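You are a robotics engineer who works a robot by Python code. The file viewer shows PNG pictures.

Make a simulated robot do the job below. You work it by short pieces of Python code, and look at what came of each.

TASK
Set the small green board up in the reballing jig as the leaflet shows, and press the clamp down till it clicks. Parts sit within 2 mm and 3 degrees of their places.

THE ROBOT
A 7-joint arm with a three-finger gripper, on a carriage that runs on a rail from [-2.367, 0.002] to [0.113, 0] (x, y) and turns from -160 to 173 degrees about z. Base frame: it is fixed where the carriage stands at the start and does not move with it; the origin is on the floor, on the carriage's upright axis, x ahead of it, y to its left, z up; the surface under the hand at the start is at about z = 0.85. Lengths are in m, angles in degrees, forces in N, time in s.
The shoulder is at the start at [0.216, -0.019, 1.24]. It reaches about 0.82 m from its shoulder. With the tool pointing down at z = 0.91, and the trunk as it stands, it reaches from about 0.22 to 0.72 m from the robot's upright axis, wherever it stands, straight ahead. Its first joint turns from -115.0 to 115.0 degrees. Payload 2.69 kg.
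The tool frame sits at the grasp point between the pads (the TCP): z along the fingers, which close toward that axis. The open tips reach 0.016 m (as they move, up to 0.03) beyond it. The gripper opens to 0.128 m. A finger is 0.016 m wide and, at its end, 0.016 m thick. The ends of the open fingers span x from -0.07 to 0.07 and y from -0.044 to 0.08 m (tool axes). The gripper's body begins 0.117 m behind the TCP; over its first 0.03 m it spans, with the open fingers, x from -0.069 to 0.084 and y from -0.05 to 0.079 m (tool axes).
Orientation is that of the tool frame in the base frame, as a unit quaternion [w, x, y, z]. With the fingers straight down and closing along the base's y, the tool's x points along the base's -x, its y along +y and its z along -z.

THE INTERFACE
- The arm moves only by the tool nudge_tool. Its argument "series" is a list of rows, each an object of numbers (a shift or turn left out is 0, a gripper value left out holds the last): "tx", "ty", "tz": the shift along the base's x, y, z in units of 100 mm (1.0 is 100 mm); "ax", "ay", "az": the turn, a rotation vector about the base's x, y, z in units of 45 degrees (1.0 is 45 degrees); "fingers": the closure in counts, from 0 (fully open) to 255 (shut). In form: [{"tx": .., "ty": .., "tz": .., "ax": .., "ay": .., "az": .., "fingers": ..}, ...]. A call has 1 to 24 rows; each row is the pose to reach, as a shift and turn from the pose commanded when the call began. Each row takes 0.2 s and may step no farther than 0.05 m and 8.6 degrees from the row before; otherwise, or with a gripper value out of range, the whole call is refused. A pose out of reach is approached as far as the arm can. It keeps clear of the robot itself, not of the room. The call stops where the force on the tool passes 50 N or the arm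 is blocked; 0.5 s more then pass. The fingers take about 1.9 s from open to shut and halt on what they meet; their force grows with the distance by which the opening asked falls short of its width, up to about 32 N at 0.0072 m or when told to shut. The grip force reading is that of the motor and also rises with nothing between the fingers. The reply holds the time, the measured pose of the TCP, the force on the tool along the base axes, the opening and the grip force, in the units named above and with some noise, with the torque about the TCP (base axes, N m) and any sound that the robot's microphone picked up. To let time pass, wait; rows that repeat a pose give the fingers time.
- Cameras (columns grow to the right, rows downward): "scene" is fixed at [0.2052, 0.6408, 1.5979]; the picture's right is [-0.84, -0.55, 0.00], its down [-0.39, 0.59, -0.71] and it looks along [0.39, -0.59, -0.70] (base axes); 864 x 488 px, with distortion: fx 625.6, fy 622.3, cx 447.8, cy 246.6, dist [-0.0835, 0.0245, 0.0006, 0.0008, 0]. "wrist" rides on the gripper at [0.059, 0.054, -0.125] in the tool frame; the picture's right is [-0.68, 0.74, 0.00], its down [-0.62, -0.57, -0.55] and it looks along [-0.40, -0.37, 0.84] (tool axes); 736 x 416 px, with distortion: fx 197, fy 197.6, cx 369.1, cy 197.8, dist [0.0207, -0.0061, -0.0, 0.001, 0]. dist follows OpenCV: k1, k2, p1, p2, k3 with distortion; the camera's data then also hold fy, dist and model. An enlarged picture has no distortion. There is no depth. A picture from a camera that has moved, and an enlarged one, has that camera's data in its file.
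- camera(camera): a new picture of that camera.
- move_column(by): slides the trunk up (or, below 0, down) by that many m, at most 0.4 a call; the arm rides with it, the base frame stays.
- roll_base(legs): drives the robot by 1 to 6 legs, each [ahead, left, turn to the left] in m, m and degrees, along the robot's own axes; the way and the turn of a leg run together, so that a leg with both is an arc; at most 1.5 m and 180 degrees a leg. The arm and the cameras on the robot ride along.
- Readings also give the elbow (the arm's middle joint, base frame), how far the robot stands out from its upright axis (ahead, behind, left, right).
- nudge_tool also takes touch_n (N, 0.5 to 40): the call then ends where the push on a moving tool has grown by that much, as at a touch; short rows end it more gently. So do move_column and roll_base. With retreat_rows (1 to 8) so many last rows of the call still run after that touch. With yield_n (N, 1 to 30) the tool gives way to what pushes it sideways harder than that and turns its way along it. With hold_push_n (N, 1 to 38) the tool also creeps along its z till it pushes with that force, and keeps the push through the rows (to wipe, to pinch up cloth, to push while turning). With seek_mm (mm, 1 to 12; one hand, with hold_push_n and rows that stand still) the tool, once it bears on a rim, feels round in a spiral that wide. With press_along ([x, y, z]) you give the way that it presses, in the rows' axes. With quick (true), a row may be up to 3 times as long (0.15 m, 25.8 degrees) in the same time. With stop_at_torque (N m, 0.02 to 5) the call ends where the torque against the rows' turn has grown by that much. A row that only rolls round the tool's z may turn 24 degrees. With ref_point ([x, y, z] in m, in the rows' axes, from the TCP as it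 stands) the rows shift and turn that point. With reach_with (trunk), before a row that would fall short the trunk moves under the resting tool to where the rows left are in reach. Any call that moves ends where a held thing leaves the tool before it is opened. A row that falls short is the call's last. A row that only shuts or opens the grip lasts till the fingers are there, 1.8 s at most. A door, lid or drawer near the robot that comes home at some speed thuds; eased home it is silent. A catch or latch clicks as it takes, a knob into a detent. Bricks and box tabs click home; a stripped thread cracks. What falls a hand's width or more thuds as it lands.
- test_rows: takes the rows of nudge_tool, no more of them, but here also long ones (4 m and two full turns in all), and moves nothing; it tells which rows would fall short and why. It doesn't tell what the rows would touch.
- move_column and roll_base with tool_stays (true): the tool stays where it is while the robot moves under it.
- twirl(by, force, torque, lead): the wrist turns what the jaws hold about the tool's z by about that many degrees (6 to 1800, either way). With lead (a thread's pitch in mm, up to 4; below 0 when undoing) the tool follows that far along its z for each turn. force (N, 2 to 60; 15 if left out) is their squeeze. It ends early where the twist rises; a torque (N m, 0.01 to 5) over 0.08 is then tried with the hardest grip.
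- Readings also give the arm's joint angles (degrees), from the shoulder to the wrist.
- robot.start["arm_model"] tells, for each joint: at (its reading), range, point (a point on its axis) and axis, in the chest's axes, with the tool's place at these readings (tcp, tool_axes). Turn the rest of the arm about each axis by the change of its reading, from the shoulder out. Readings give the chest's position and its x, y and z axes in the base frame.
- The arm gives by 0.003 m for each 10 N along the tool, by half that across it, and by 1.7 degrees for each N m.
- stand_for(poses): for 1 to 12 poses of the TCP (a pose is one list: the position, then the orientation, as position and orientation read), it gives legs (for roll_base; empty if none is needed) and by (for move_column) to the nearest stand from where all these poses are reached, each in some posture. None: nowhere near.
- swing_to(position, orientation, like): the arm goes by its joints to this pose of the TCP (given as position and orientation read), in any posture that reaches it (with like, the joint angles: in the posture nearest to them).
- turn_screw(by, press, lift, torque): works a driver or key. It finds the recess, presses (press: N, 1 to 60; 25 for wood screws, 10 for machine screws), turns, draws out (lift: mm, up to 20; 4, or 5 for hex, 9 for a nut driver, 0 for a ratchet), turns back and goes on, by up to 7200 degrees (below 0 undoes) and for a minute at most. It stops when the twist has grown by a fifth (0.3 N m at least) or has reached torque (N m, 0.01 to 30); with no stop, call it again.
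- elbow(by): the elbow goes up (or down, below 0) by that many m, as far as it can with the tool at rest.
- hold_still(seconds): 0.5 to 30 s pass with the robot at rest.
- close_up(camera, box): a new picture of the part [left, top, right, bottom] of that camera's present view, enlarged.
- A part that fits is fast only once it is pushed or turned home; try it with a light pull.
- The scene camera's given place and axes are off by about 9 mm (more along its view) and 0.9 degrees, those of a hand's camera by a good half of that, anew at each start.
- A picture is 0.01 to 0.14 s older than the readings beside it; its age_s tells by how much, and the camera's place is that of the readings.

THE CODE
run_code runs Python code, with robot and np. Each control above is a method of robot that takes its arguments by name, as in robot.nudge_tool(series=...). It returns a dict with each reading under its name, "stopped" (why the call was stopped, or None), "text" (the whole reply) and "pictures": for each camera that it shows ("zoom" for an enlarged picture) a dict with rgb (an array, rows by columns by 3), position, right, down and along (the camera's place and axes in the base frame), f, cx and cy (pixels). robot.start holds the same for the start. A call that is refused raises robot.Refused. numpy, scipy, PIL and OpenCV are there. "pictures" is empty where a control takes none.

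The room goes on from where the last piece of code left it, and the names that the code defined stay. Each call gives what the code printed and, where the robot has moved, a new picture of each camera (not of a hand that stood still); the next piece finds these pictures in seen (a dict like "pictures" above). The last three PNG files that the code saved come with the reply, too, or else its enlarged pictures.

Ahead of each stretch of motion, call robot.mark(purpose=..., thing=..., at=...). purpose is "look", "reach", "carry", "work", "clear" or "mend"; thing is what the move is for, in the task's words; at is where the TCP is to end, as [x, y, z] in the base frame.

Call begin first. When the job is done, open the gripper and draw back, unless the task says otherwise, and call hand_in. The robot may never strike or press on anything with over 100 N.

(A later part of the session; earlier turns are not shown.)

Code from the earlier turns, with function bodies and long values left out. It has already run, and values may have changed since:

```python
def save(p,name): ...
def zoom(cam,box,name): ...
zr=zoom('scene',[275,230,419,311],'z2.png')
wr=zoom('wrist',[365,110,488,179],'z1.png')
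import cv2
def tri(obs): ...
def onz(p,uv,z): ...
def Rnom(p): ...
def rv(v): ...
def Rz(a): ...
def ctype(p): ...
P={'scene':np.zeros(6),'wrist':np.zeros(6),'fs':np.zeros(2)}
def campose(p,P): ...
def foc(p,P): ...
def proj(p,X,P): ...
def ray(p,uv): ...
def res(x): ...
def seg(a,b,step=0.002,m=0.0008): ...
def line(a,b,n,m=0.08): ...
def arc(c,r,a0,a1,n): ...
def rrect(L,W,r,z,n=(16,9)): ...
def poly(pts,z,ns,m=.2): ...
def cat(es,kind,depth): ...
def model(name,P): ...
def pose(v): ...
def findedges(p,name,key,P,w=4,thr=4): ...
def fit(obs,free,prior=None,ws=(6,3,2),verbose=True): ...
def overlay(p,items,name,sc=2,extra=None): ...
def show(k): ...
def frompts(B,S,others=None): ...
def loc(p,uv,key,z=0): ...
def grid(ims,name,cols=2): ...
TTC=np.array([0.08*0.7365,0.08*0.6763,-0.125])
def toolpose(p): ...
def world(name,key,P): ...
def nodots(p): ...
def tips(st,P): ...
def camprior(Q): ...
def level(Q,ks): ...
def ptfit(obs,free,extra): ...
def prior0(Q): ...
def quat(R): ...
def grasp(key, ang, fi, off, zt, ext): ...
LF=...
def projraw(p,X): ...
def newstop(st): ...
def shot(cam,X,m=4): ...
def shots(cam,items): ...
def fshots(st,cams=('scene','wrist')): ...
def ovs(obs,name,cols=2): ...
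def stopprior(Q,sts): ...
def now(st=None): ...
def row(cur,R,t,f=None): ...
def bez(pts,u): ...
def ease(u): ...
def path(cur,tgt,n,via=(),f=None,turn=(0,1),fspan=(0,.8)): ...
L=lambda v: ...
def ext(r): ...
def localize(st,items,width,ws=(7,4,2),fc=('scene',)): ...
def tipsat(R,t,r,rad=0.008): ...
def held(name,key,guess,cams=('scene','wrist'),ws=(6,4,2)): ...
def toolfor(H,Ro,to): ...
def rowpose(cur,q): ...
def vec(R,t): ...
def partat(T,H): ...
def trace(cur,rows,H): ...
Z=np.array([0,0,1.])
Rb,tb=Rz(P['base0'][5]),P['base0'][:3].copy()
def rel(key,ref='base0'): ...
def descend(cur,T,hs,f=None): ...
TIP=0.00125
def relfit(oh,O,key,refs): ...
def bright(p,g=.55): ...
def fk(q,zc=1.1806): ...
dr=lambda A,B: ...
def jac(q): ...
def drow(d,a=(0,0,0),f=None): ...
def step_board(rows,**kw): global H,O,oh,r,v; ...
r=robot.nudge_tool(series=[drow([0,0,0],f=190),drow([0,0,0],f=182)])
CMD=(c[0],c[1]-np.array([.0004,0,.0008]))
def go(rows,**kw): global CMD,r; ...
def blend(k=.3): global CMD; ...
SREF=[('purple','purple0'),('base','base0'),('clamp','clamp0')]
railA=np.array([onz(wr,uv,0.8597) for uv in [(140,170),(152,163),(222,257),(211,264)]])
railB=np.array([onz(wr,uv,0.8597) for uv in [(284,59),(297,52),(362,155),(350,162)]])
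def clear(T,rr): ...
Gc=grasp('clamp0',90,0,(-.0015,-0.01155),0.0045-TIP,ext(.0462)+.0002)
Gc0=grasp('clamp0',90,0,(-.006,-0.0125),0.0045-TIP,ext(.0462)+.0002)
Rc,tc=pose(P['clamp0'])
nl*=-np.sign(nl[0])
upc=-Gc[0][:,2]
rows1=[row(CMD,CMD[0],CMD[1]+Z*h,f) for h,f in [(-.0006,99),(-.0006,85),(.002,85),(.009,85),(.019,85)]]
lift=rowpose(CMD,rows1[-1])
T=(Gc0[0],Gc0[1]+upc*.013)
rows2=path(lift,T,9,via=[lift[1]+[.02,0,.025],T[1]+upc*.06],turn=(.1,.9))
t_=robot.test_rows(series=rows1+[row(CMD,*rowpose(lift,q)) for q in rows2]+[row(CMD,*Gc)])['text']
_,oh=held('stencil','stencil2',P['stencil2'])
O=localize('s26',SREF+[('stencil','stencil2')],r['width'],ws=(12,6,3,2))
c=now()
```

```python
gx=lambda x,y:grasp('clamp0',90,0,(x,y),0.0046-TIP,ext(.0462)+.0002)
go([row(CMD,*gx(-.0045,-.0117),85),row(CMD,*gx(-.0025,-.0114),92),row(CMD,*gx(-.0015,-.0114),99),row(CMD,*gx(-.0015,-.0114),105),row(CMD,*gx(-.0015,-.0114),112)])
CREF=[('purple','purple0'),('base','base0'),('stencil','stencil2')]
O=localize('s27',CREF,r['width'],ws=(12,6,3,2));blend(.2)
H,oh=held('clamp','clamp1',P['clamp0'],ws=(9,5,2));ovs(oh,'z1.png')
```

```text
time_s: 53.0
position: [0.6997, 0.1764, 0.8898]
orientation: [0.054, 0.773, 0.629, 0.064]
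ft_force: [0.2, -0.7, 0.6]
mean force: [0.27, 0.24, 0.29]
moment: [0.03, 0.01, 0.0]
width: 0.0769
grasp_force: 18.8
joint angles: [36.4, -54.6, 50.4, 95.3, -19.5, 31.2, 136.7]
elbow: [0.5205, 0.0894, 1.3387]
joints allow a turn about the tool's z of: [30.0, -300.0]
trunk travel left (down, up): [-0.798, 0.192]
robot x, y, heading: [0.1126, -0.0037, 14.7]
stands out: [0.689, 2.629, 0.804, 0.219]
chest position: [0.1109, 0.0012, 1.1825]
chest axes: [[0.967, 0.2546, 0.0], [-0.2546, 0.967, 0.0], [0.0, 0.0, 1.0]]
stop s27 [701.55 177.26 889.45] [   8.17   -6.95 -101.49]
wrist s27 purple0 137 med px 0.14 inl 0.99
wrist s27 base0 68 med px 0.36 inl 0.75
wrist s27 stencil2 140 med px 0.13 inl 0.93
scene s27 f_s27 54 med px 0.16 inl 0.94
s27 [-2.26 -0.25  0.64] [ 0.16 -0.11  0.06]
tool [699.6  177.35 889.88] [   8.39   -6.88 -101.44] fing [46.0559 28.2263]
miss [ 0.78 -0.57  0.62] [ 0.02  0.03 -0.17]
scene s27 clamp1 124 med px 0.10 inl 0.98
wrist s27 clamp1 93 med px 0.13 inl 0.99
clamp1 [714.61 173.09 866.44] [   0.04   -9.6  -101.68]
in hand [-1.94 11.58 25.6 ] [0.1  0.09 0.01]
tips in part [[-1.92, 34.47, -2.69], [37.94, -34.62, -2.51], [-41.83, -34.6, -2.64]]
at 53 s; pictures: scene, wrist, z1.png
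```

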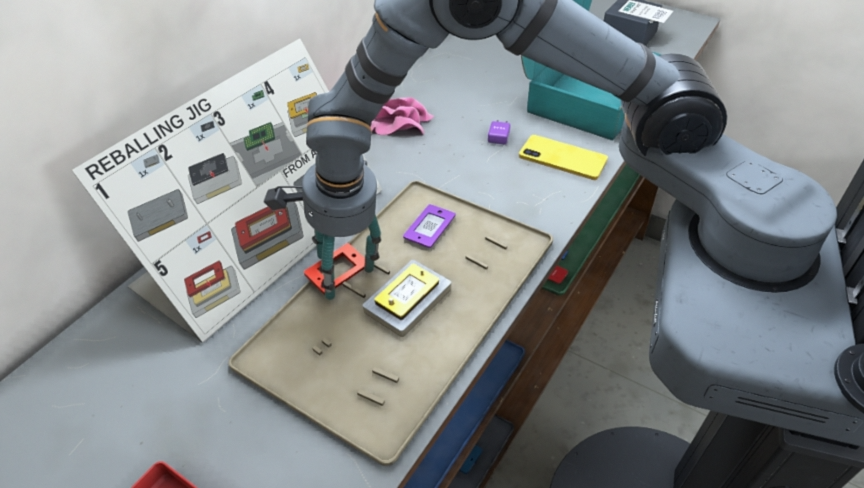

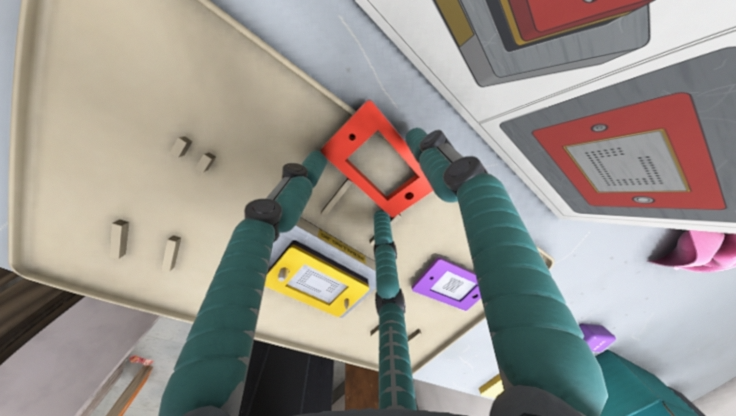

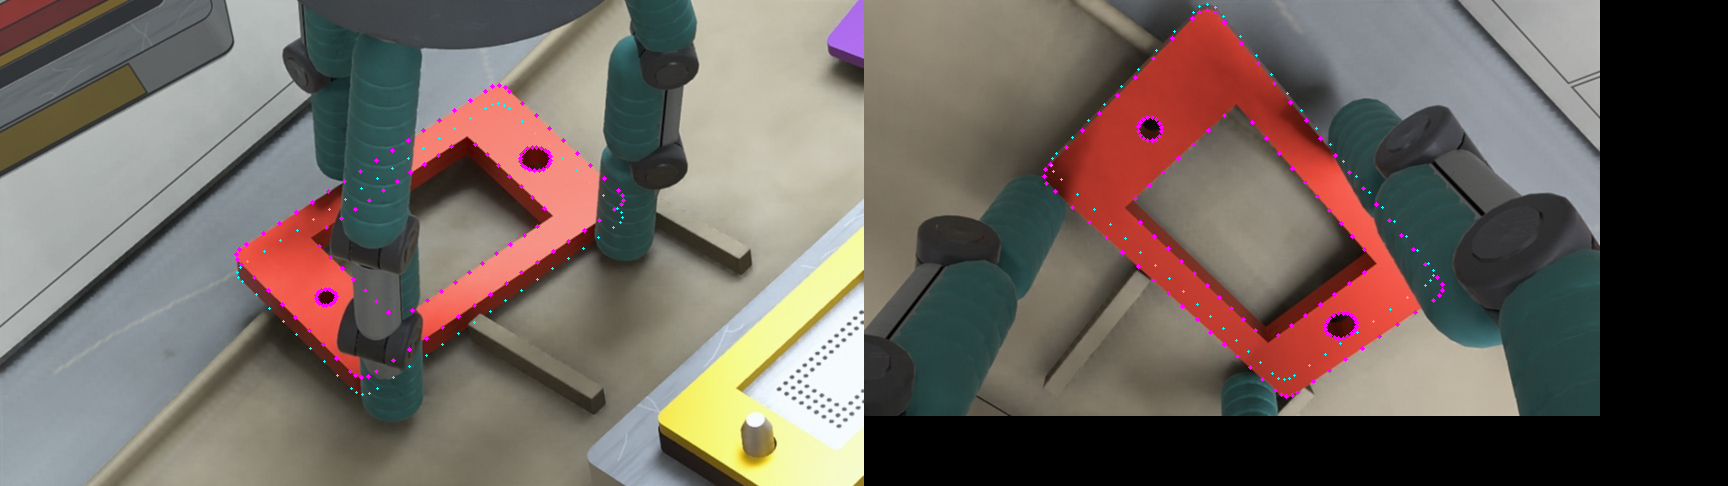

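```python
v0=vec(*partat(CMD,H));end=tb+Z*(.021+.004+.008);dy=(P['base0'][5]-v0[5])%(2*np.pi);print(np.degrees(dy))
w=np.r_[0,0,0,2,5,7.5,[8]*20,7,4.5,2,0];ya=np.cumsum(w)/w.sum()*dy;n=len(w)
PS=[]
for i in range(n):
    if i<3: p=v0[:3]+Z*[.003,.009,.017][i];tl=1
    else:
        u=(i-2)/(n-3);s0=v0[:3]+Z*.017;uu=1-(1-u)**1.35
        p=bez([s0,s0+[-.005,0,.05],end+Z*.035,end],uu);tl=1-ease(min(u/.6,1))
    PS.append(toolfor(H,*pose(np.r_[p,v0[3:5]*tl,v0[5]+ya[i]])))
rows1=[row(CMD,*p) for p in PS[:6]];rows2=[row(PS[5],*p) for p in PS[6:]]
trace(CMD,rows1,H);trace(PS[5],rows2,H);print(len(rows2),max(np.linalg.norm(dr(a[0],b[0])) for a,b in zip(PS,PS[1:])))
t_=robot.test_rows(series=[row(CMD,*p) for p in PS[1::2]])['text'];print(t_)
```

```text
186.03272125102814
[714.  173.6 868.9] [   0.    -9.6 -101.5]
[714.  173.6 874.9] [   0.    -9.6 -101.5]
[714.  173.6 882.9] [   0.    -9.6 -101.5]
[712.4 173.5 890.1] [  0.   -9.3 -99.6]
[709.3 173.2 896.4] [  0.   -8.9 -94.6]
[704.9 172.8 902. ] [  0.   -8.4 -87.2]
[699.4 172.3 906.9] [  0.   -7.8 -79.3]
[693.  171.6 911.2] [  0.   -7.2 -71.4]
[686.  170.9 914.8] [  0.   -6.4 -63.4]
[678.5 170.1 917.8] [  0.   -5.7 -55.5]
[670.6 169.3 920.2] [  0.   -4.9 -47.6]
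[662.6 168.5 922.1] [  0.   -4.1 -39.7]
[654.5 167.7 923.4] [  0.   -3.3 -31.8]
[646.6 166.8 924.3] [  0.   -2.6 -23.9]
[638.8 166.  924.7] [  0.   -1.9 -15.9]
[631.4 165.2 924.7] [ 0.  -1.3 -8. ]
[624.3 164.5 924.3] [ 0.  -0.8 -0.1]
[617.8 163.8 923.5] [ 0.  -0.3  7.8]
[611.8 163.1 922.5] [ 0.  -0.  15.7]
[606.4 162.6 921.1] [ 0.   0.  23.6]
[601.6 162.1 919.5] [ 0.   0.  31.6]
[597.5 161.6 917.6] [ 0.   0.  39.5]
[594.  161.3 915.6] [ 0.   0.  47.4]
[591.2 161.  913.5] [ 0.   0.  55.3]
[589.  160.7 911.3] [ 0.   0.  63.2]
[587.4 160.5 909. ] [ 0.   0.  71.1]
[586.3 160.4 906.8] [ 0.   0.  78.1]
[585.7 160.4 904.7] [ 0.   0.  82.5]
[585.4 160.3 902.9] [ 0.   0.  84.5]
[585.3 160.3 901.7] [ 0.   0.  84.5]
24 7.955025314164236
would fall short: row 14, 15 (row 14: the arm would meet the robot's body; short by 0.001 m and 94.0 degrees; another posture of the arm reaches the last pose; with reach_with the robot looks for a place from which the rows are in reach)
at 53 s; pictures: scene, wrist
```

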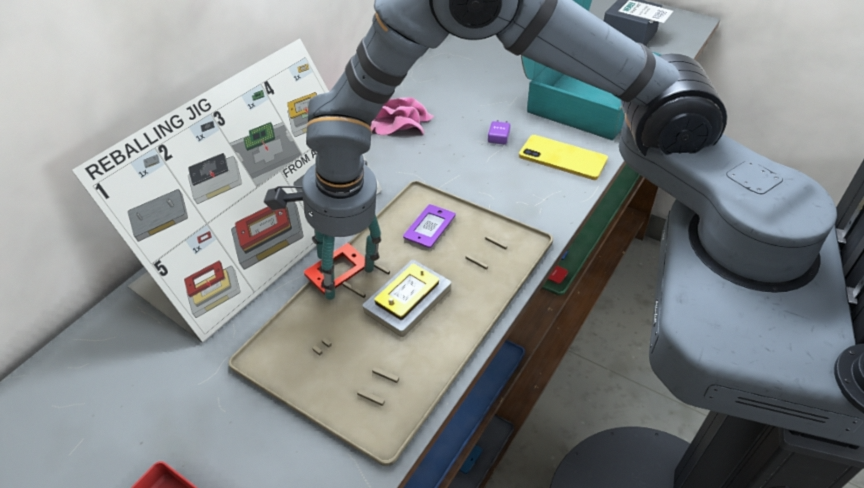

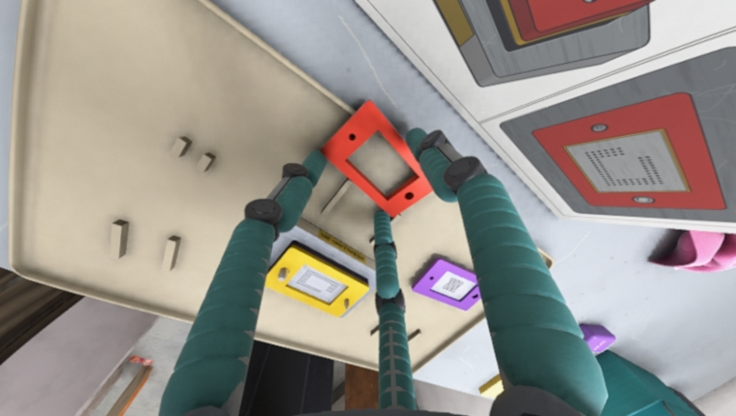

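```python
def unwrap(q):
    a=np.array([q['ax'],q['ay'],q['az']])
    if a[2]<-2:
        n_=np.linalg.norm(a);a=a/n_*(n_-8);q=dict(q,ax=float(a[0]),ay=float(a[1]),az=float(a[2]))
    return q
t_=robot.test_rows(series=[unwrap(row(CMD,*p)) for p in PS[1::2]])['text'];print(t_);assert 'every row' in t_
assert all(q['az']>0 for q in rows2)
robot.mark(purpose='carry',thing='red clamp',at=L(toolfor(H,Rb,tb+Z*.019)[1]))
go(rows1);assert r['stopped'] is None and r['grasp_force']>10
go(rows2)
O=localize('s28',[('purple','purple0'),('base','base0')],r['width'],ws=(12,6,3,2));blend(.5)
H,oh=held('clamp','clamp1',vec(*partat(now(),H)));rel('clamp1');ovs(oh+O,'z1.png')
```

```text
every row is in reach
time_s: 54.6
position: [0.6915, 0.1717, 0.9254]
orientation: [0.054, 0.688, 0.722, 0.05]
ft_force: [-0.2, -0.1, -1.6]
moment: [0.01, 0.0, 0.01]
width: 0.0769
grasp_force: 17.9
joint angles: [36.1, -53.9, 44.3, 97.2, -18.2, 36.8, 117.6]
elbow: [0.5075, 0.0806, 1.3636]
joints allow a turn about the tool's z of: [50.0, -290.0]
trunk travel left (down, up): [-0.798, 0.192]
robot x, y, heading: [0.1126, -0.0037, 14.7]
stands out: [0.674, 2.629, 0.804, 0.219]
chest position: [0.1109, 0.0011, 1.1825]
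chest axes: [[0.967, 0.2546, 0.0001], [-0.2546, 0.967, 0.0001], [0.0, -0.0001, 1.0]]
time_s: 59.7
position: [0.5966, 0.1559, 0.9276]
orientation: [0.002, -0.671, 0.742, 0.001]
ft_force: [-0.6, 0.2, -0.4]
moment: [-0.01, -0.02, -0.04]
width: 0.0769
grasp_force: 17.8
joint angles: [42.3, -63.9, 37.7, 110.1, -9.3, 37.0, -57.5]
elbow: [0.473, 0.0615, 1.3846]
joints allow a turn about the tool's z of: [230.0, -110.0]
trunk travel left (down, up): [-0.798, 0.192]
robot x, y, heading: [0.1126, -0.0037, 14.7]
stands out: [0.574, 2.629, 0.805, 0.219]
chest position: [0.1111, -0.0003, 1.1801]
chest axes: [[0.967, 0.2546, -0.0001], [-0.2546, 0.967, 0.0], [0.0001, 0.0, 1.0]]
stop s28 [597.27 156.58 928.49] [ 0.07 -0.54 84.11]
wrist s28 purple0 133 med px 0.12 inl 1.00
wrist s28 base0 19 med px 0.08 inl 0.79
scene s28 f_s28 49 med px 0.14 inl 0.92
s28 [-0.06  0.51 -0.43] [-0.06  0.1   0.17]
tool [596.83 157.14 927.9 ] [ 0.09 -0.42 84.28] fing [46.0503 28.1001]
miss [ 0.2  -0.11  0.57] [ 0.24 -0.12 -0.2 ]
scene s28 clamp1 115 med px 0.15 inl 0.97
wrist s28 clamp1 92 med px 0.29 inl 0.91
clamp1 [585.66 160.38 902.29] [ 0.17  0.03 84.19]
in hand [-1.96 11.53 25.59] [ 0.24  0.17 -0.09]
tips in part [[-2.01, 34.51, -2.66], [37.98, -34.51, -2.26], [-41.78, -34.63, -2.49]]
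rel clamp1 [ 0.07 -0.31 33.57] [ 0.05 -0.19 -0.3 ]
at 60 s; pictures: scene, wrist, z1.png
```

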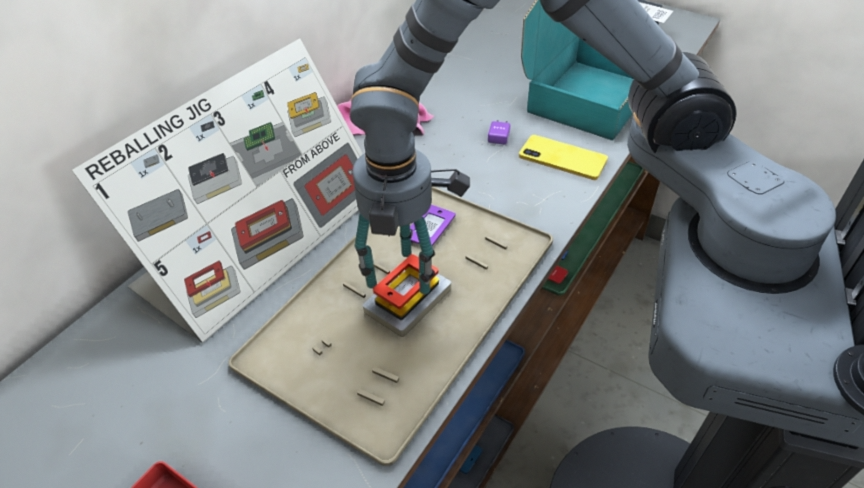

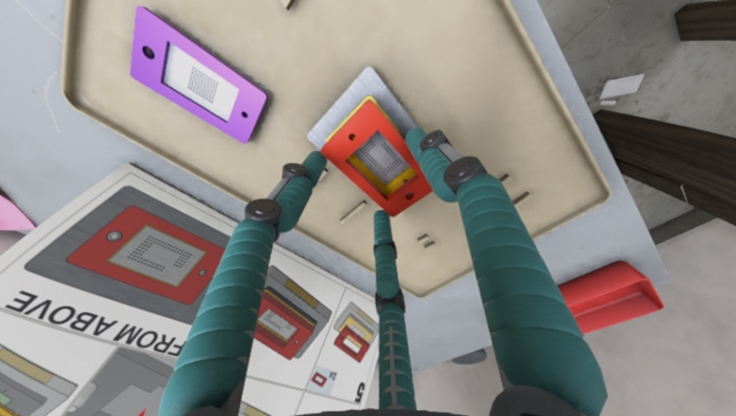

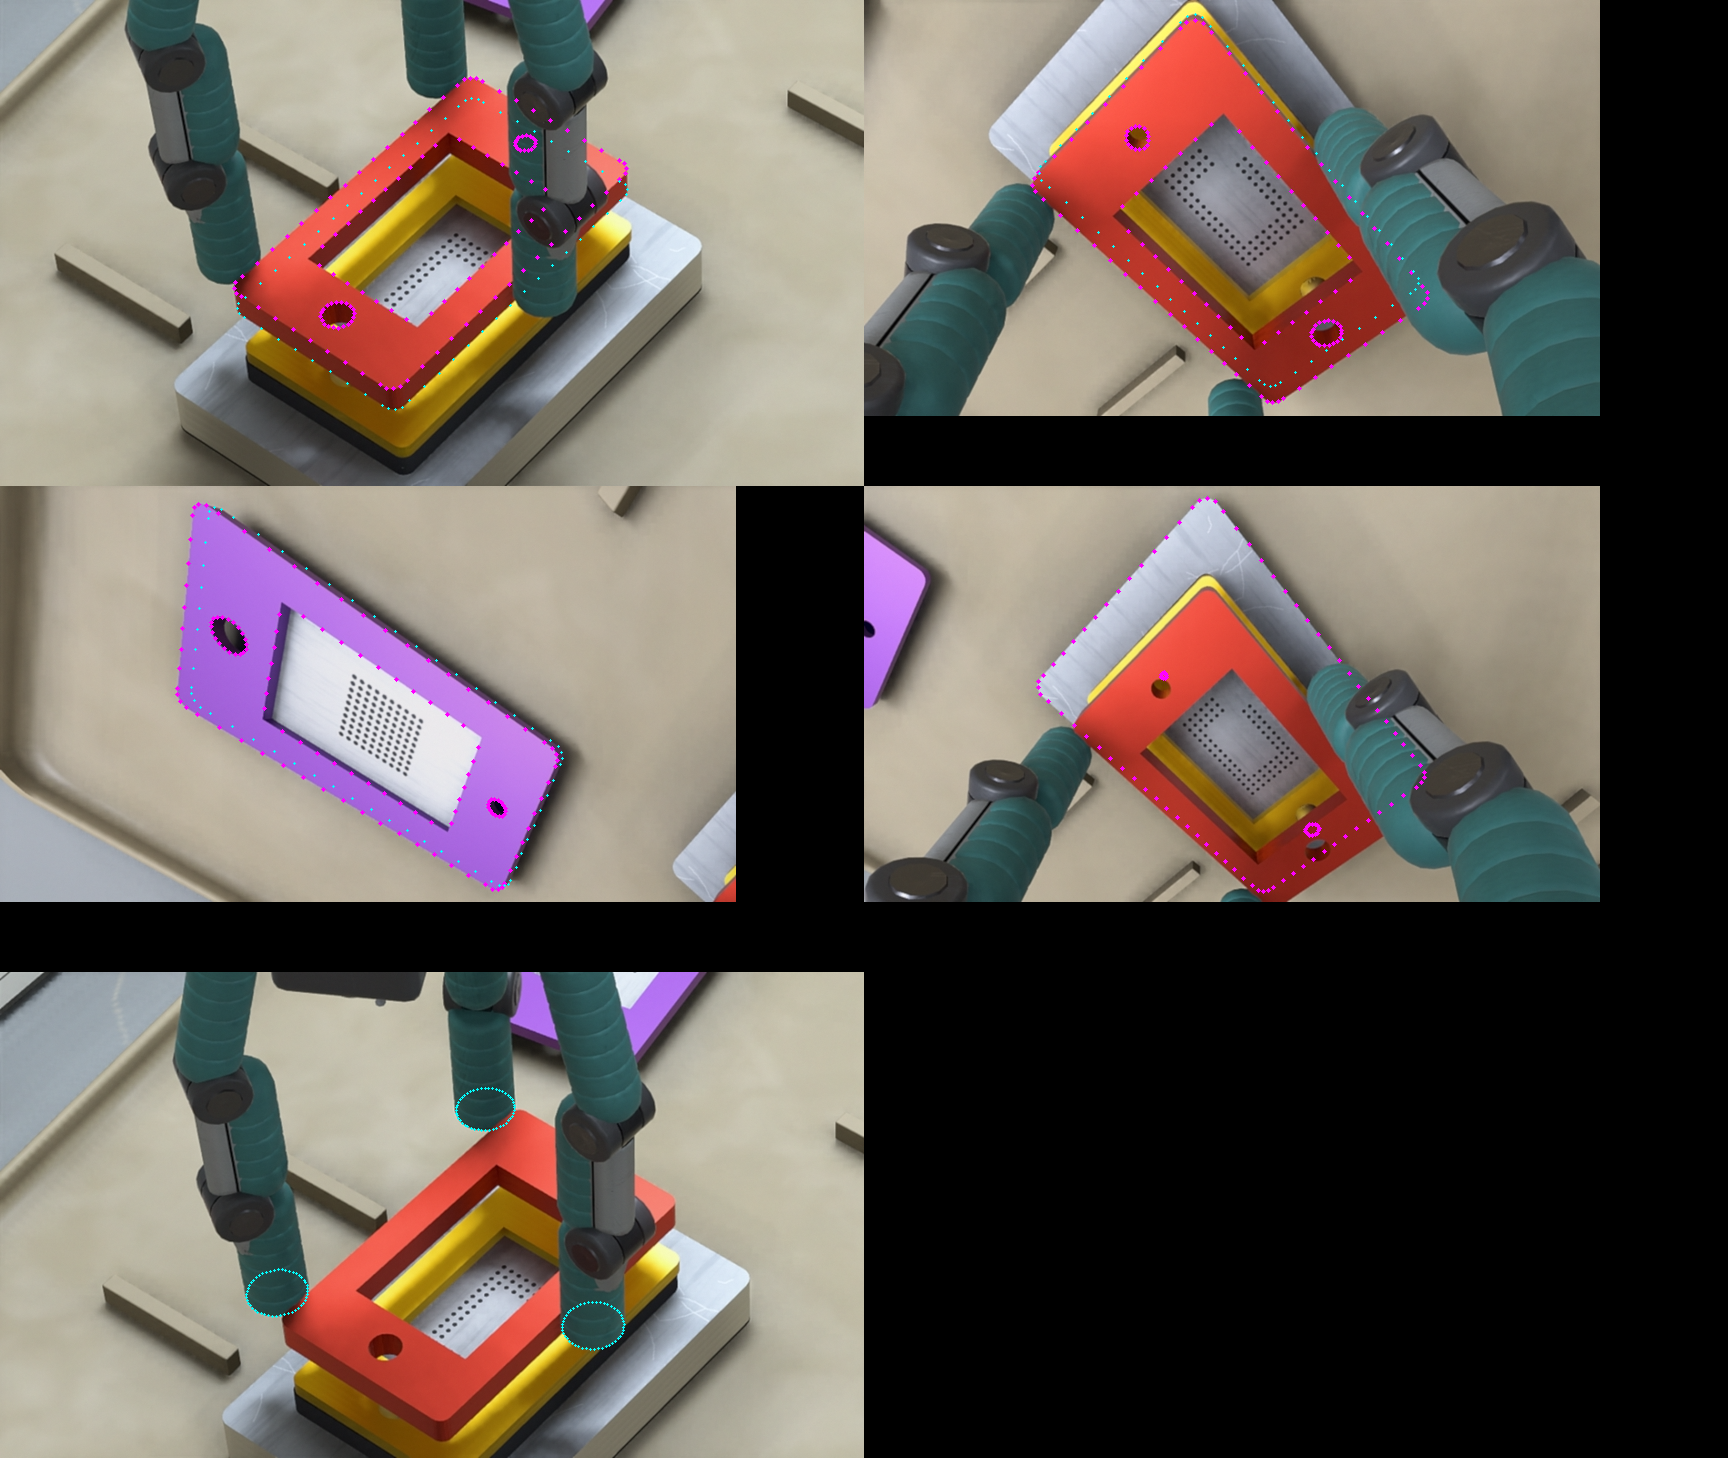

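```python
T=toolfor(H,Rb,tb+Z*.019)
go(descend(CMD,T,[.012,.0095,.007,.0045,.0025,.001,-.0003]),touch_n=6)
O=localize('s29',[('purple','purple0'),('base','base0')],r['width'],ws=(12,6,3,2));blend(.3)
H,oh=held('clamp','clamp1',vec(*partat(now(),H)));rel('clamp1');grid([oh[0][0]['rgb'],oh[1][0]['rgb']],'z1.png')
```

```text
time_s: 61.4
position: [0.597, 0.157, 0.9137]
orientation: [0.003, -0.672, 0.74, 0.002]
ft_force: [-1.2, 1.5, 2.0]
moment: [0.0, 0.07, -0.1]
width: 0.0769
grasp_force: 18.4
joint angles: [42.4, -64.0, 39.9, 110.0, -8.4, 34.5, -57.5]
elbow: [0.4765, 0.0683, 1.376]
joints allow a turn about the tool's z of: [230.0, -110.0]
trunk travel left (down, up): [-0.798, 0.192]
robot x, y, heading: [0.1126, -0.0037, 14.7]
stands out: [0.574, 2.629, 0.805, 0.218]
chest position: [0.1097, 0.0003, 1.1801]
chest axes: [[0.967, 0.2547, 0.0004], [-0.2547, 0.967, -0.0003], [-0.0004, 0.0001, 1.0]]
stop s29 [597.73 156.22 914.66] [ 0.17 -0.52 84.61]
wrist s29 purple0 143 med px 0.11 inl 1.00
wrist s29 base0 61 med px 0.22 inl 0.98
scene s29 f_s29 49 med px 0.19 inl 0.94
s29 [-0.55  1.16 -0.06] [-0.11  0.11 -0.05]
tool [597.   157.08 914.38] [ 0.16 -0.35 84.55] fing [46.0121 28.0965]
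miss [ 0.47 -0.14  1.34] [ 0.17  0.12 -0.03]
scene s29 clamp1 111 med px 0.17 inl 0.90
wrist s29 clamp1 90 med px 0.19 inl 1.00
clamp1 [585.7  160.27 888.76] [ 0.16 -0.07 84.49]
in hand [-1.95 11.59 25.61] [ 0.05  0.17 -0.07]
tips in part [[-1.99, 34.41, -2.52], [37.94, -34.56, -2.34], [-41.75, -34.65, -2.57]]
rel clamp1 [-0.03 -0.36 20.04] [-0.05 -0.18 -0.  ]
at 61 s; pictures: scene, wrist, z1.png
```

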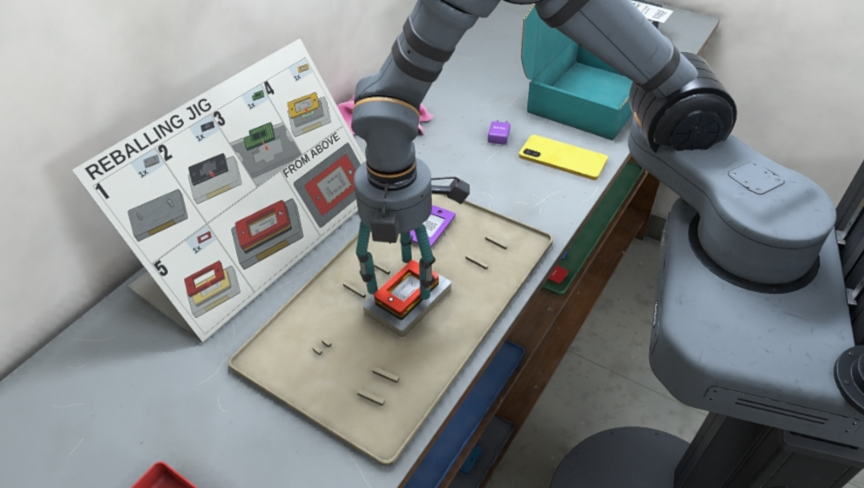

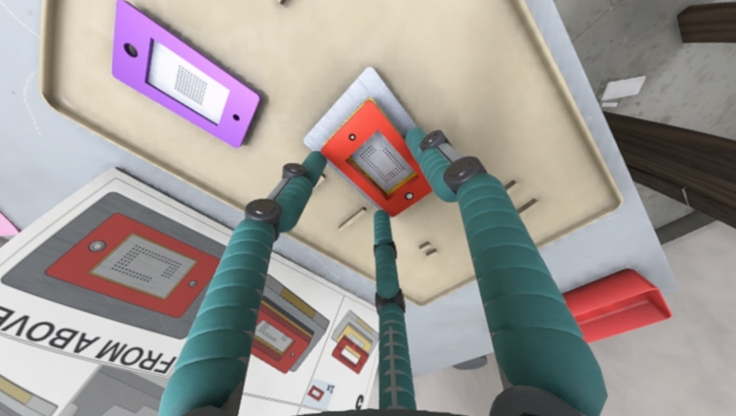

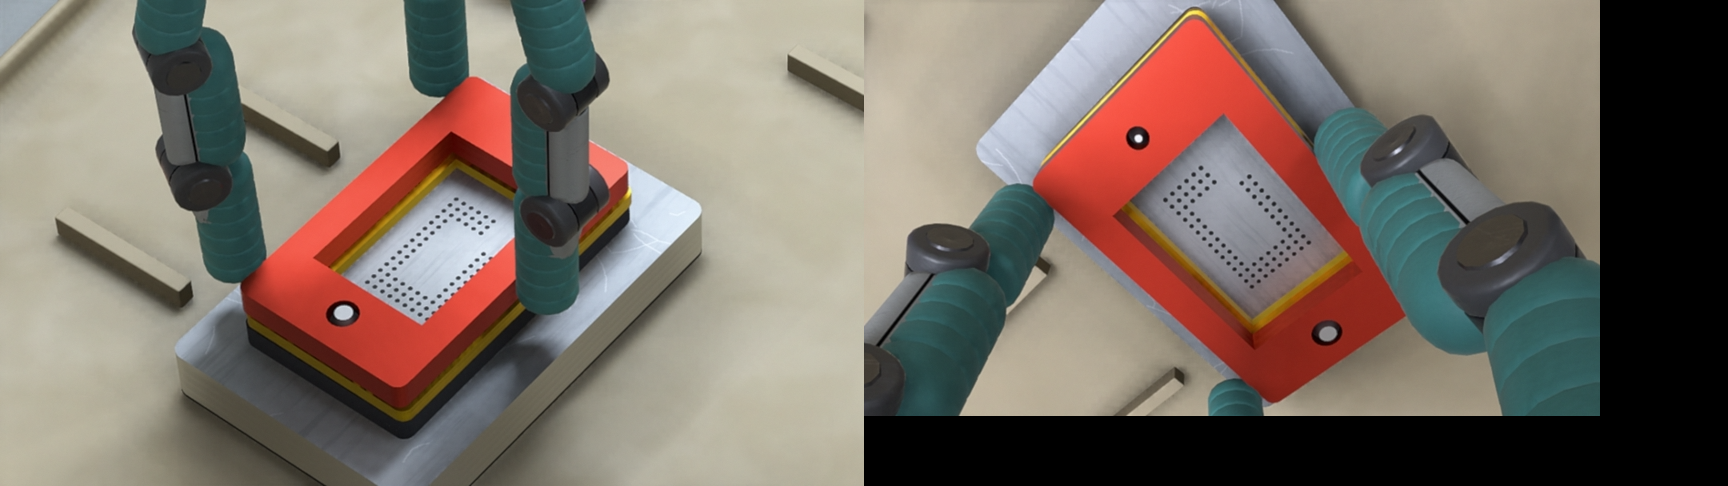

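```python
robot.mark(purpose='work',thing='red clamp',at=L(T[1]))
go([drow([0,0,-h],f=120) for h in (.0003,.001,.002,.003,.004,.005)],touch_n=18)
print({k:v for k,v in r.items() if k not in('pictures','text')})
O=localize('s30',[('purple','purple0'),('base','base0')],r['width'],ws=(12,6,3,2))
H,oh=held('clamp','clamp1',vec(*partat(now(),H)));rel('clamp1');grid([oh[0][0]['rgb'],oh[1][0]['rgb']],'z1.png')
```

```text
time_s: 63.0
position: [0.5974, 0.156, 0.9133]
orientation: [0.001, -0.672, 0.74, 0.0]
ft_force: [-1.8, -1.7, 15.8]
moment: [-0.08, 0.24, 0.0]
width: 0.0769
grasp_force: 31.5
joint angles: [42.1, -63.7, 40.3, 109.7, -8.8, 34.7, -57.0]
elbow: [0.4801, 0.0672, 1.3771]
joints allow a turn about the tool's z of: [230.0, -110.0]
trunk travel left (down, up): [-0.798, 0.192]
robot x, y, heading: [0.1126, -0.0037, 14.7]
stands out: [0.574, 2.629, 0.804, 0.218]
chest position: [0.1095, -0.0001, 1.1793]
chest axes: [[0.967, 0.2546, 0.0015], [-0.2546, 0.967, 0.0], [-0.0015, -0.0004, 1.0]]
heard: snap
{'stopped': None, 'time_s': 63.0, 'position': [0.5974, 0.156, 0.9133], 'orientation': [0.001, -0.672, 0.74, 0.0], 'ft_force': [-1.8, -1.7, 15.8], 'moment': [-0.08, 0.24, 0.0], 'width': 0.0769, 'grasp_force': 31.5, 'joint angles': [42.1, -63.7, 40.3, 109.7, -8.8, 34.7, -57.0], 'elbow': [0.4801, 0.0672, 1.3771], "joints allow a turn about the tool's z of": [230.0, -110.0], 'trunk travel left (down, up)': [-0.798, 0.192], 'robot x, y, heading': [0.1126, -0.0037, 14.7], 'stands out': [0.574, 2.629, 0.804, 0.218], 'chest position': [0.1095, -0.0001, 1.1793], 'chest axes': [[0.967, 0.2546, 0.0015], [-0.2546, 0.967, 0.0], [-0.0015, -0.0004, 1.0]], 'heard': 'snap'}
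stop s30 [596.33 156.15 913.14] [-0.14 -0.26 84.44]
wrist s30 purple0 142 med px 0.14 inl 1.00
wrist s30 base0 60 med px 0.22 inl 0.98
scene s30 f_s30 48 med px 0.11 inl 0.92
s30 [0.67 0.82 0.7 ] [0.06 0.13 0.09]
tool [596.62 157.21 913.76] [ 0.01 -0.2  84.53] fing [45.8766 28.2713]
scene s30 clamp1 109 med px 0.18 inl 0.86
wrist s30 clamp1 86 med px 0.20 inl 0.97
clamp1 [585.39 160.35 887.92] [ 0.03 -0.09 84.56]
in hand [-2.   11.53 25.82] [0.03 0.1  0.02]
tips in part [[-1.98, 34.34, -2.47], [37.72, -34.49, -2.36], [-41.74, -34.46, -2.5]]
rel clamp1 [ 0.03 -0.05 19.2 ] [-0.08 -0.06  0.06]
at 63 s; pictures: scene, wrist, z1.png
```

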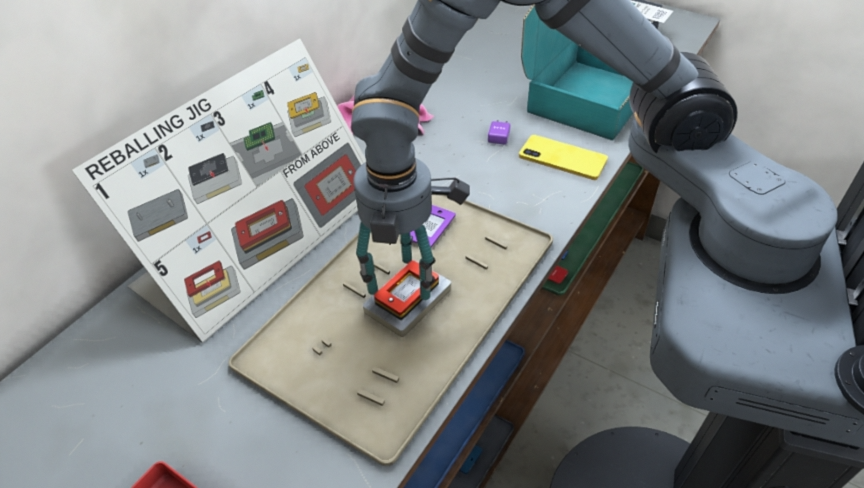

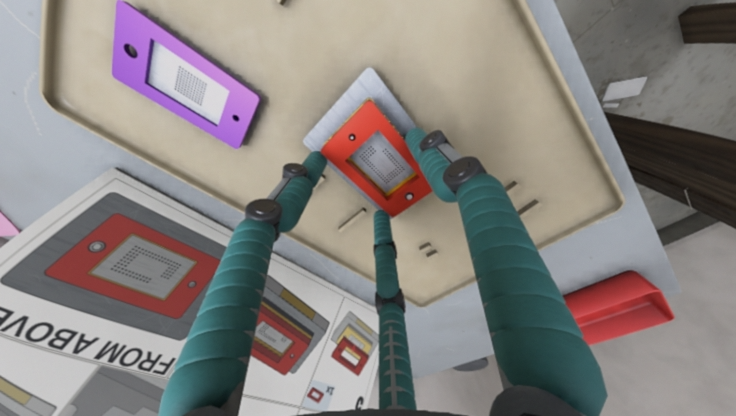

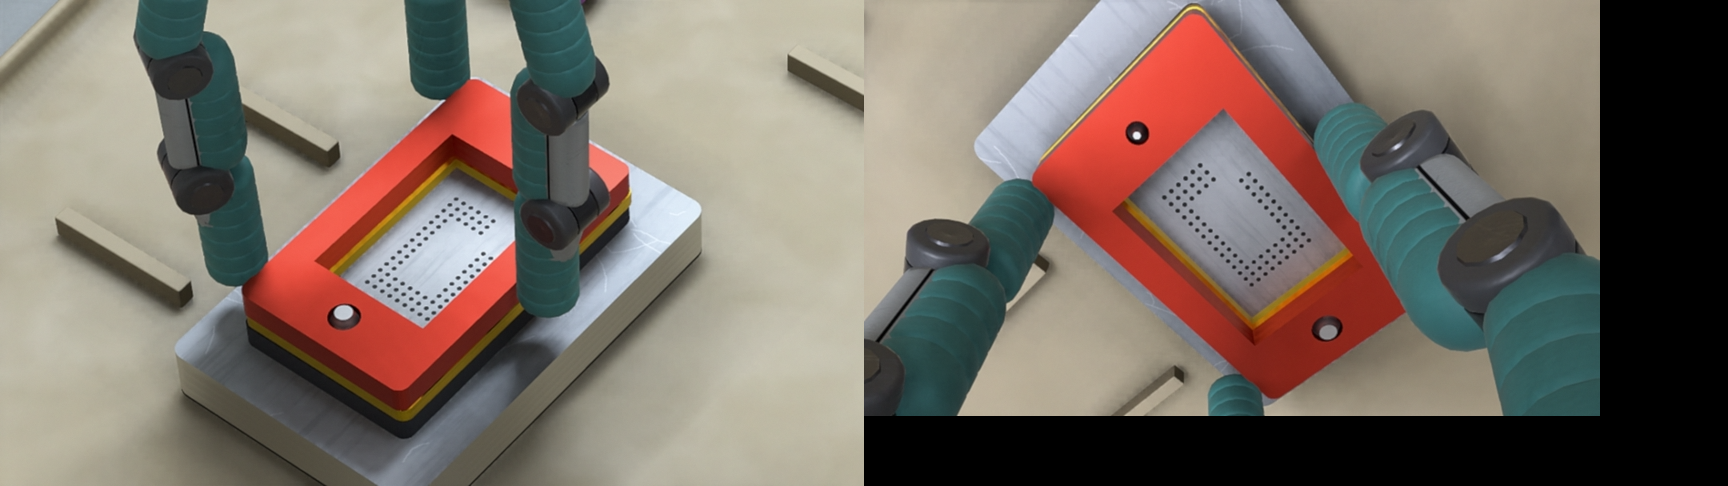

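```python
go([drow([0,0,h]) for h in (.0025,.0048,.0061,.0061,.0061)])
O=localize('s31',[('purple','purple0'),('base','base0')],r['width'],ws=(12,6,3,2))
H,oh=held('clamp','clamp1',vec(*partat(now(),H)));rel('clamp1');grid([oh[0][0]['rgb'],oh[1][0]['rgb']],'z1.png')
```

```text
time_s: 64.1
position: [0.5974, 0.156, 0.9133]
orientation: [0.001, -0.672, 0.74, 0.0]
ft_force: [-2.7, 0.1, -2.7]
mean force: [-2.81, -0.5, -3.03]
moment: [0.04, 0.02, -0.02]
width: 0.0769
grasp_force: 30.8
joint angles: [42.2, -63.9, 39.9, 110.1, -8.9, 34.6, -56.8]
elbow: [0.4778, 0.0663, 1.3779]
joints allow a turn about the tool's z of: [230.0, -110.0]
trunk travel left (down, up): [-0.798, 0.192]
robot x, y, heading: [0.1126, -0.0037, 14.6]
stands out: [0.574, 2.629, 0.804, 0.218]
chest position: [0.1096, 0.0008, 1.1804]
chest axes: [[0.967, 0.2546, 0.0001], [-0.2546, 0.967, 0.0], [-0.0001, 0.0, 1.0]]
stop s31 [596.31 156.22 913.11] [-0.14 -0.24 84.44]
wrist s31 purple0 142 med px 0.14 inl 1.00
wrist s31 base0 74 med px 0.13 inl 0.99
scene s31 f_s31 48 med px 0.13 inl 0.94
s31 [0.67 0.83 0.74] [0.05 0.12 0.09]
tool [596.63 157.25 913.77] [-0.02 -0.18 84.53] fing [45.8622 28.2097]
scene s31 clamp1 108 med px 0.15 inl 0.86
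wrist s31 clamp1 87 med px 0.19 inl 0.98
clamp1 [585.39 160.39 887.99] [ 0.01 -0.02 84.53]
in hand [-2.   11.55 25.77] [ 0.11  0.1  -0.  ]
tips in part [[-2.0, 34.31, -2.51], [37.72, -34.48, -2.31], [-41.72, -34.48, -2.45]]
rel clamp1 [ 0.06 -0.04 19.27] [-0.01 -0.03  0.04]
at 64 s; pictures: scene, wrist, z1.png
```

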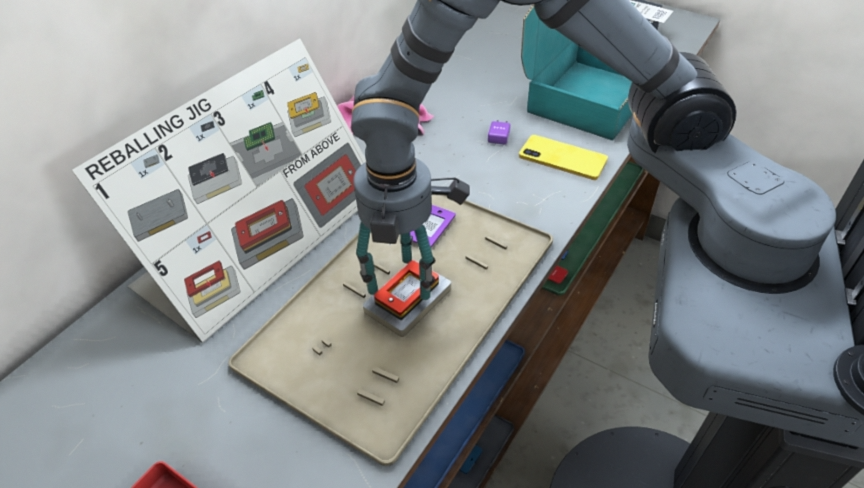

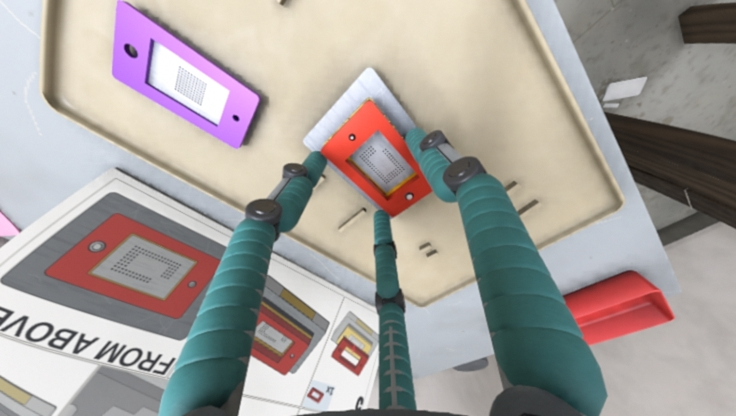

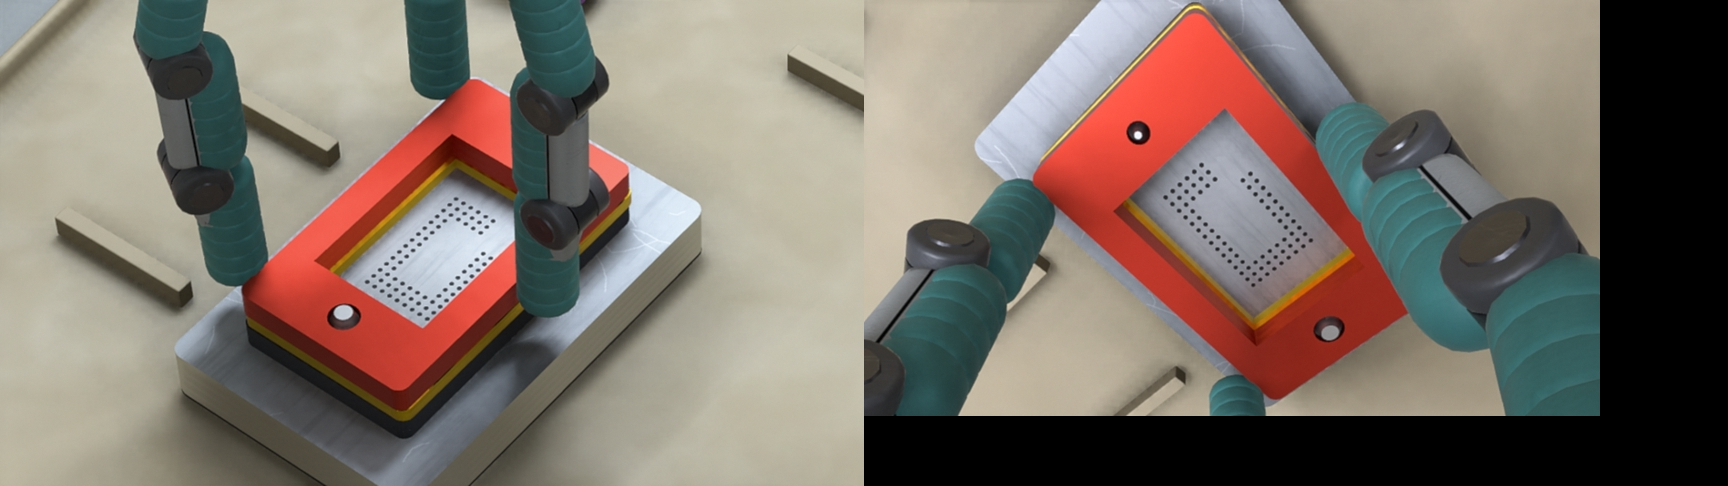

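```python
robot.mark(purpose='clear',thing='red clamp',at=L(CMD[1]+Z*.15))
go([drow([0,0,h],f=f) for h,f in [(-.0008,102),(-.0008,80),(.004,58),(.018,34),(.045,10),(.08,0),(.115,0),(.14,0),(.15,0)]])
P['clamp2']=P['clamp1'].copy()
O=localize('s32',[('purple','purple0'),('base','base0')],r['width'],ws=(12,6,3,2))
_,oh=held('clamp','clamp2',P['clamp2'],ws=(3,2));rel('clamp2')
for n in ('base','purple'):
    P[n+'E']=P[n+'0'].copy();fit(shots('scene',[(n,n+'E')]),[n+'E'],lambda Q:level(Q,[n+'E'])+[(Q[n+'E'][2]-P[n+'0'][2])/1e-5],ws=(4,2));rel(n+'E',n+'0')
grid([oh[0][0]['rgb'],oh[1][0]['rgb']],'z1.png')
```

```text
time_s: 66.3
position: [0.5968, 0.1567, 1.0664]
orientation: [0.004, -0.673, 0.74, 0.001]
ft_force: [1.2, -0.1, 0.0]
moment: [-0.01, 0.01, -0.01]
width: 0.1276
grasp_force: 0.0
joint angles: [36.6, -56.9, 19.0, 102.9, -18.4, 67.5, -68.0]
elbow: [0.4195, 0.0325, 1.4397]
joints allow a turn about the tool's z of: [240.0, -100.0]
trunk travel left (down, up): [-0.798, 0.192]
robot x, y, heading: [0.1126, -0.0038, 14.7]
stands out: [0.583, 2.629, 0.805, 0.218]
chest position: [0.1098, 0.0008, 1.1805]
chest axes: [[0.967, 0.2546, -0.0001], [-0.2546, 0.967, -0.0001], [0.0001, 0.0001, 1.0]]
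stop s32 [ 597.95  156.24 1066.29] [-0.07 -0.69 84.45]
wrist s32 purple0 73 med px 0.14 inl 1.00
wrist s32 base0 88 med px 0.10 inl 1.00
scene s32 f_s32 66 med px 0.17 inl 1.00
s32 [0.27 0.57 0.93] [-0.04  0.2   0.07]
tool [ 597.73  156.8  1066.97] [ 0.05 -0.51 84.52] fing [71.7377 16.1653]
scene s32 clamp2 154 med px 0.18 inl 0.88
wrist s32 clamp2 94 med px 0.17 inl 1.00
clamp2 [585.43 160.37 887.94] [-0.02  0.08 84.54]
in hand [ -1.21  13.46 178.98] [0.36 0.39 0.01]
tips in part [[-2.32, 59.3, 162.43], [59.78, -48.32, 163.54], [-64.47, -48.29, 162.69]]
rel clamp2 [ 0.04 -0.08 19.22] [0.09 0.   0.05]
scene s32 baseE 79 med px 0.07 inl 1.00
rel baseE [ 0.02 -0.13 -0.  ] [ 0.01 -0.02  0.01]
scene s32 purpleE 128 med px 0.06 inl 0.98
rel purpleE [ 0.08  0.09 -0.  ] [-0.   -0.01 -0.04]
at 66 s; pictures: scene, wrist, z1.png
```

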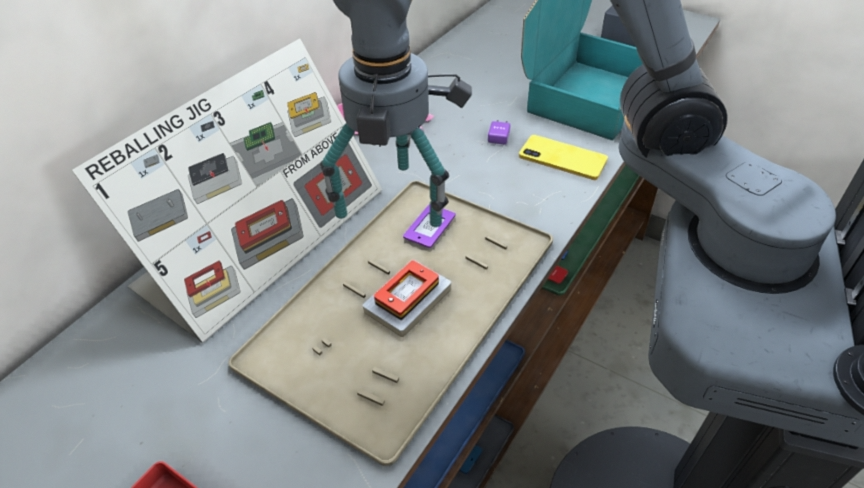

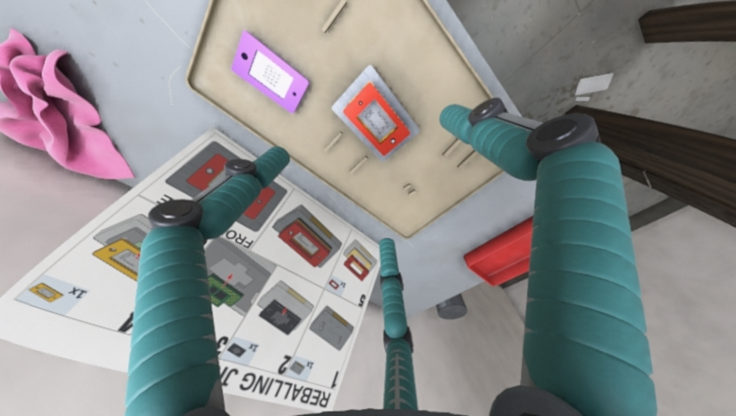

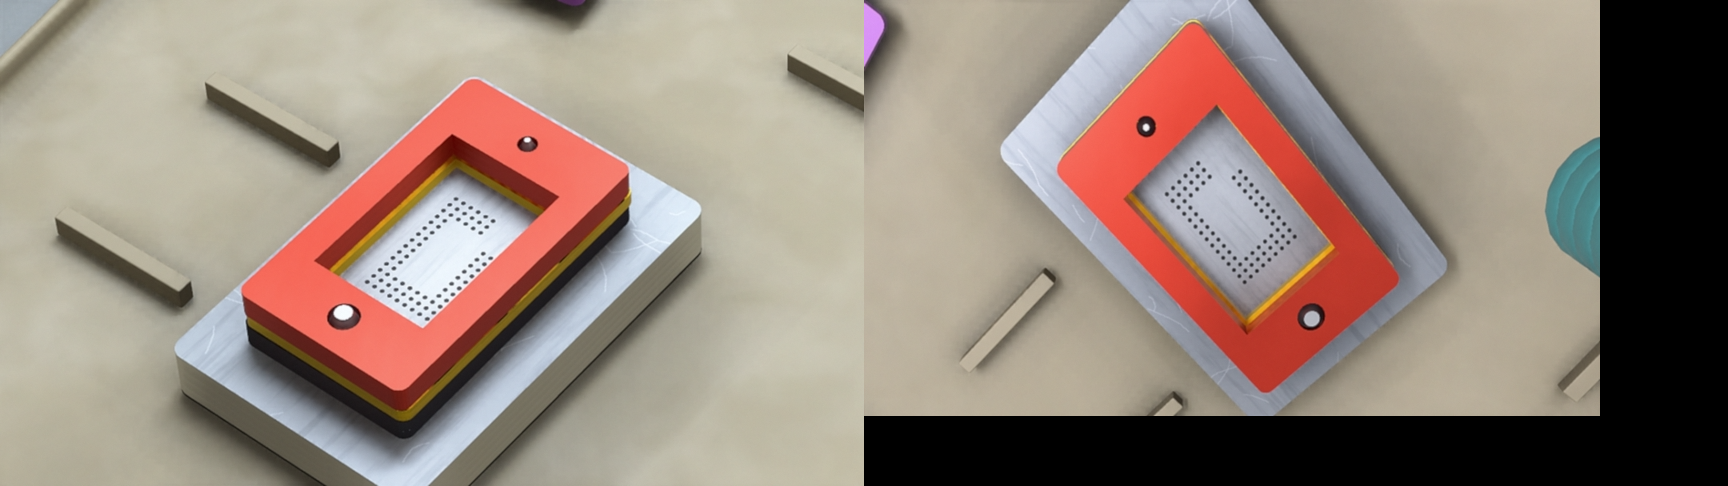

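Request:
hand_in()

```text
Handed in.
```

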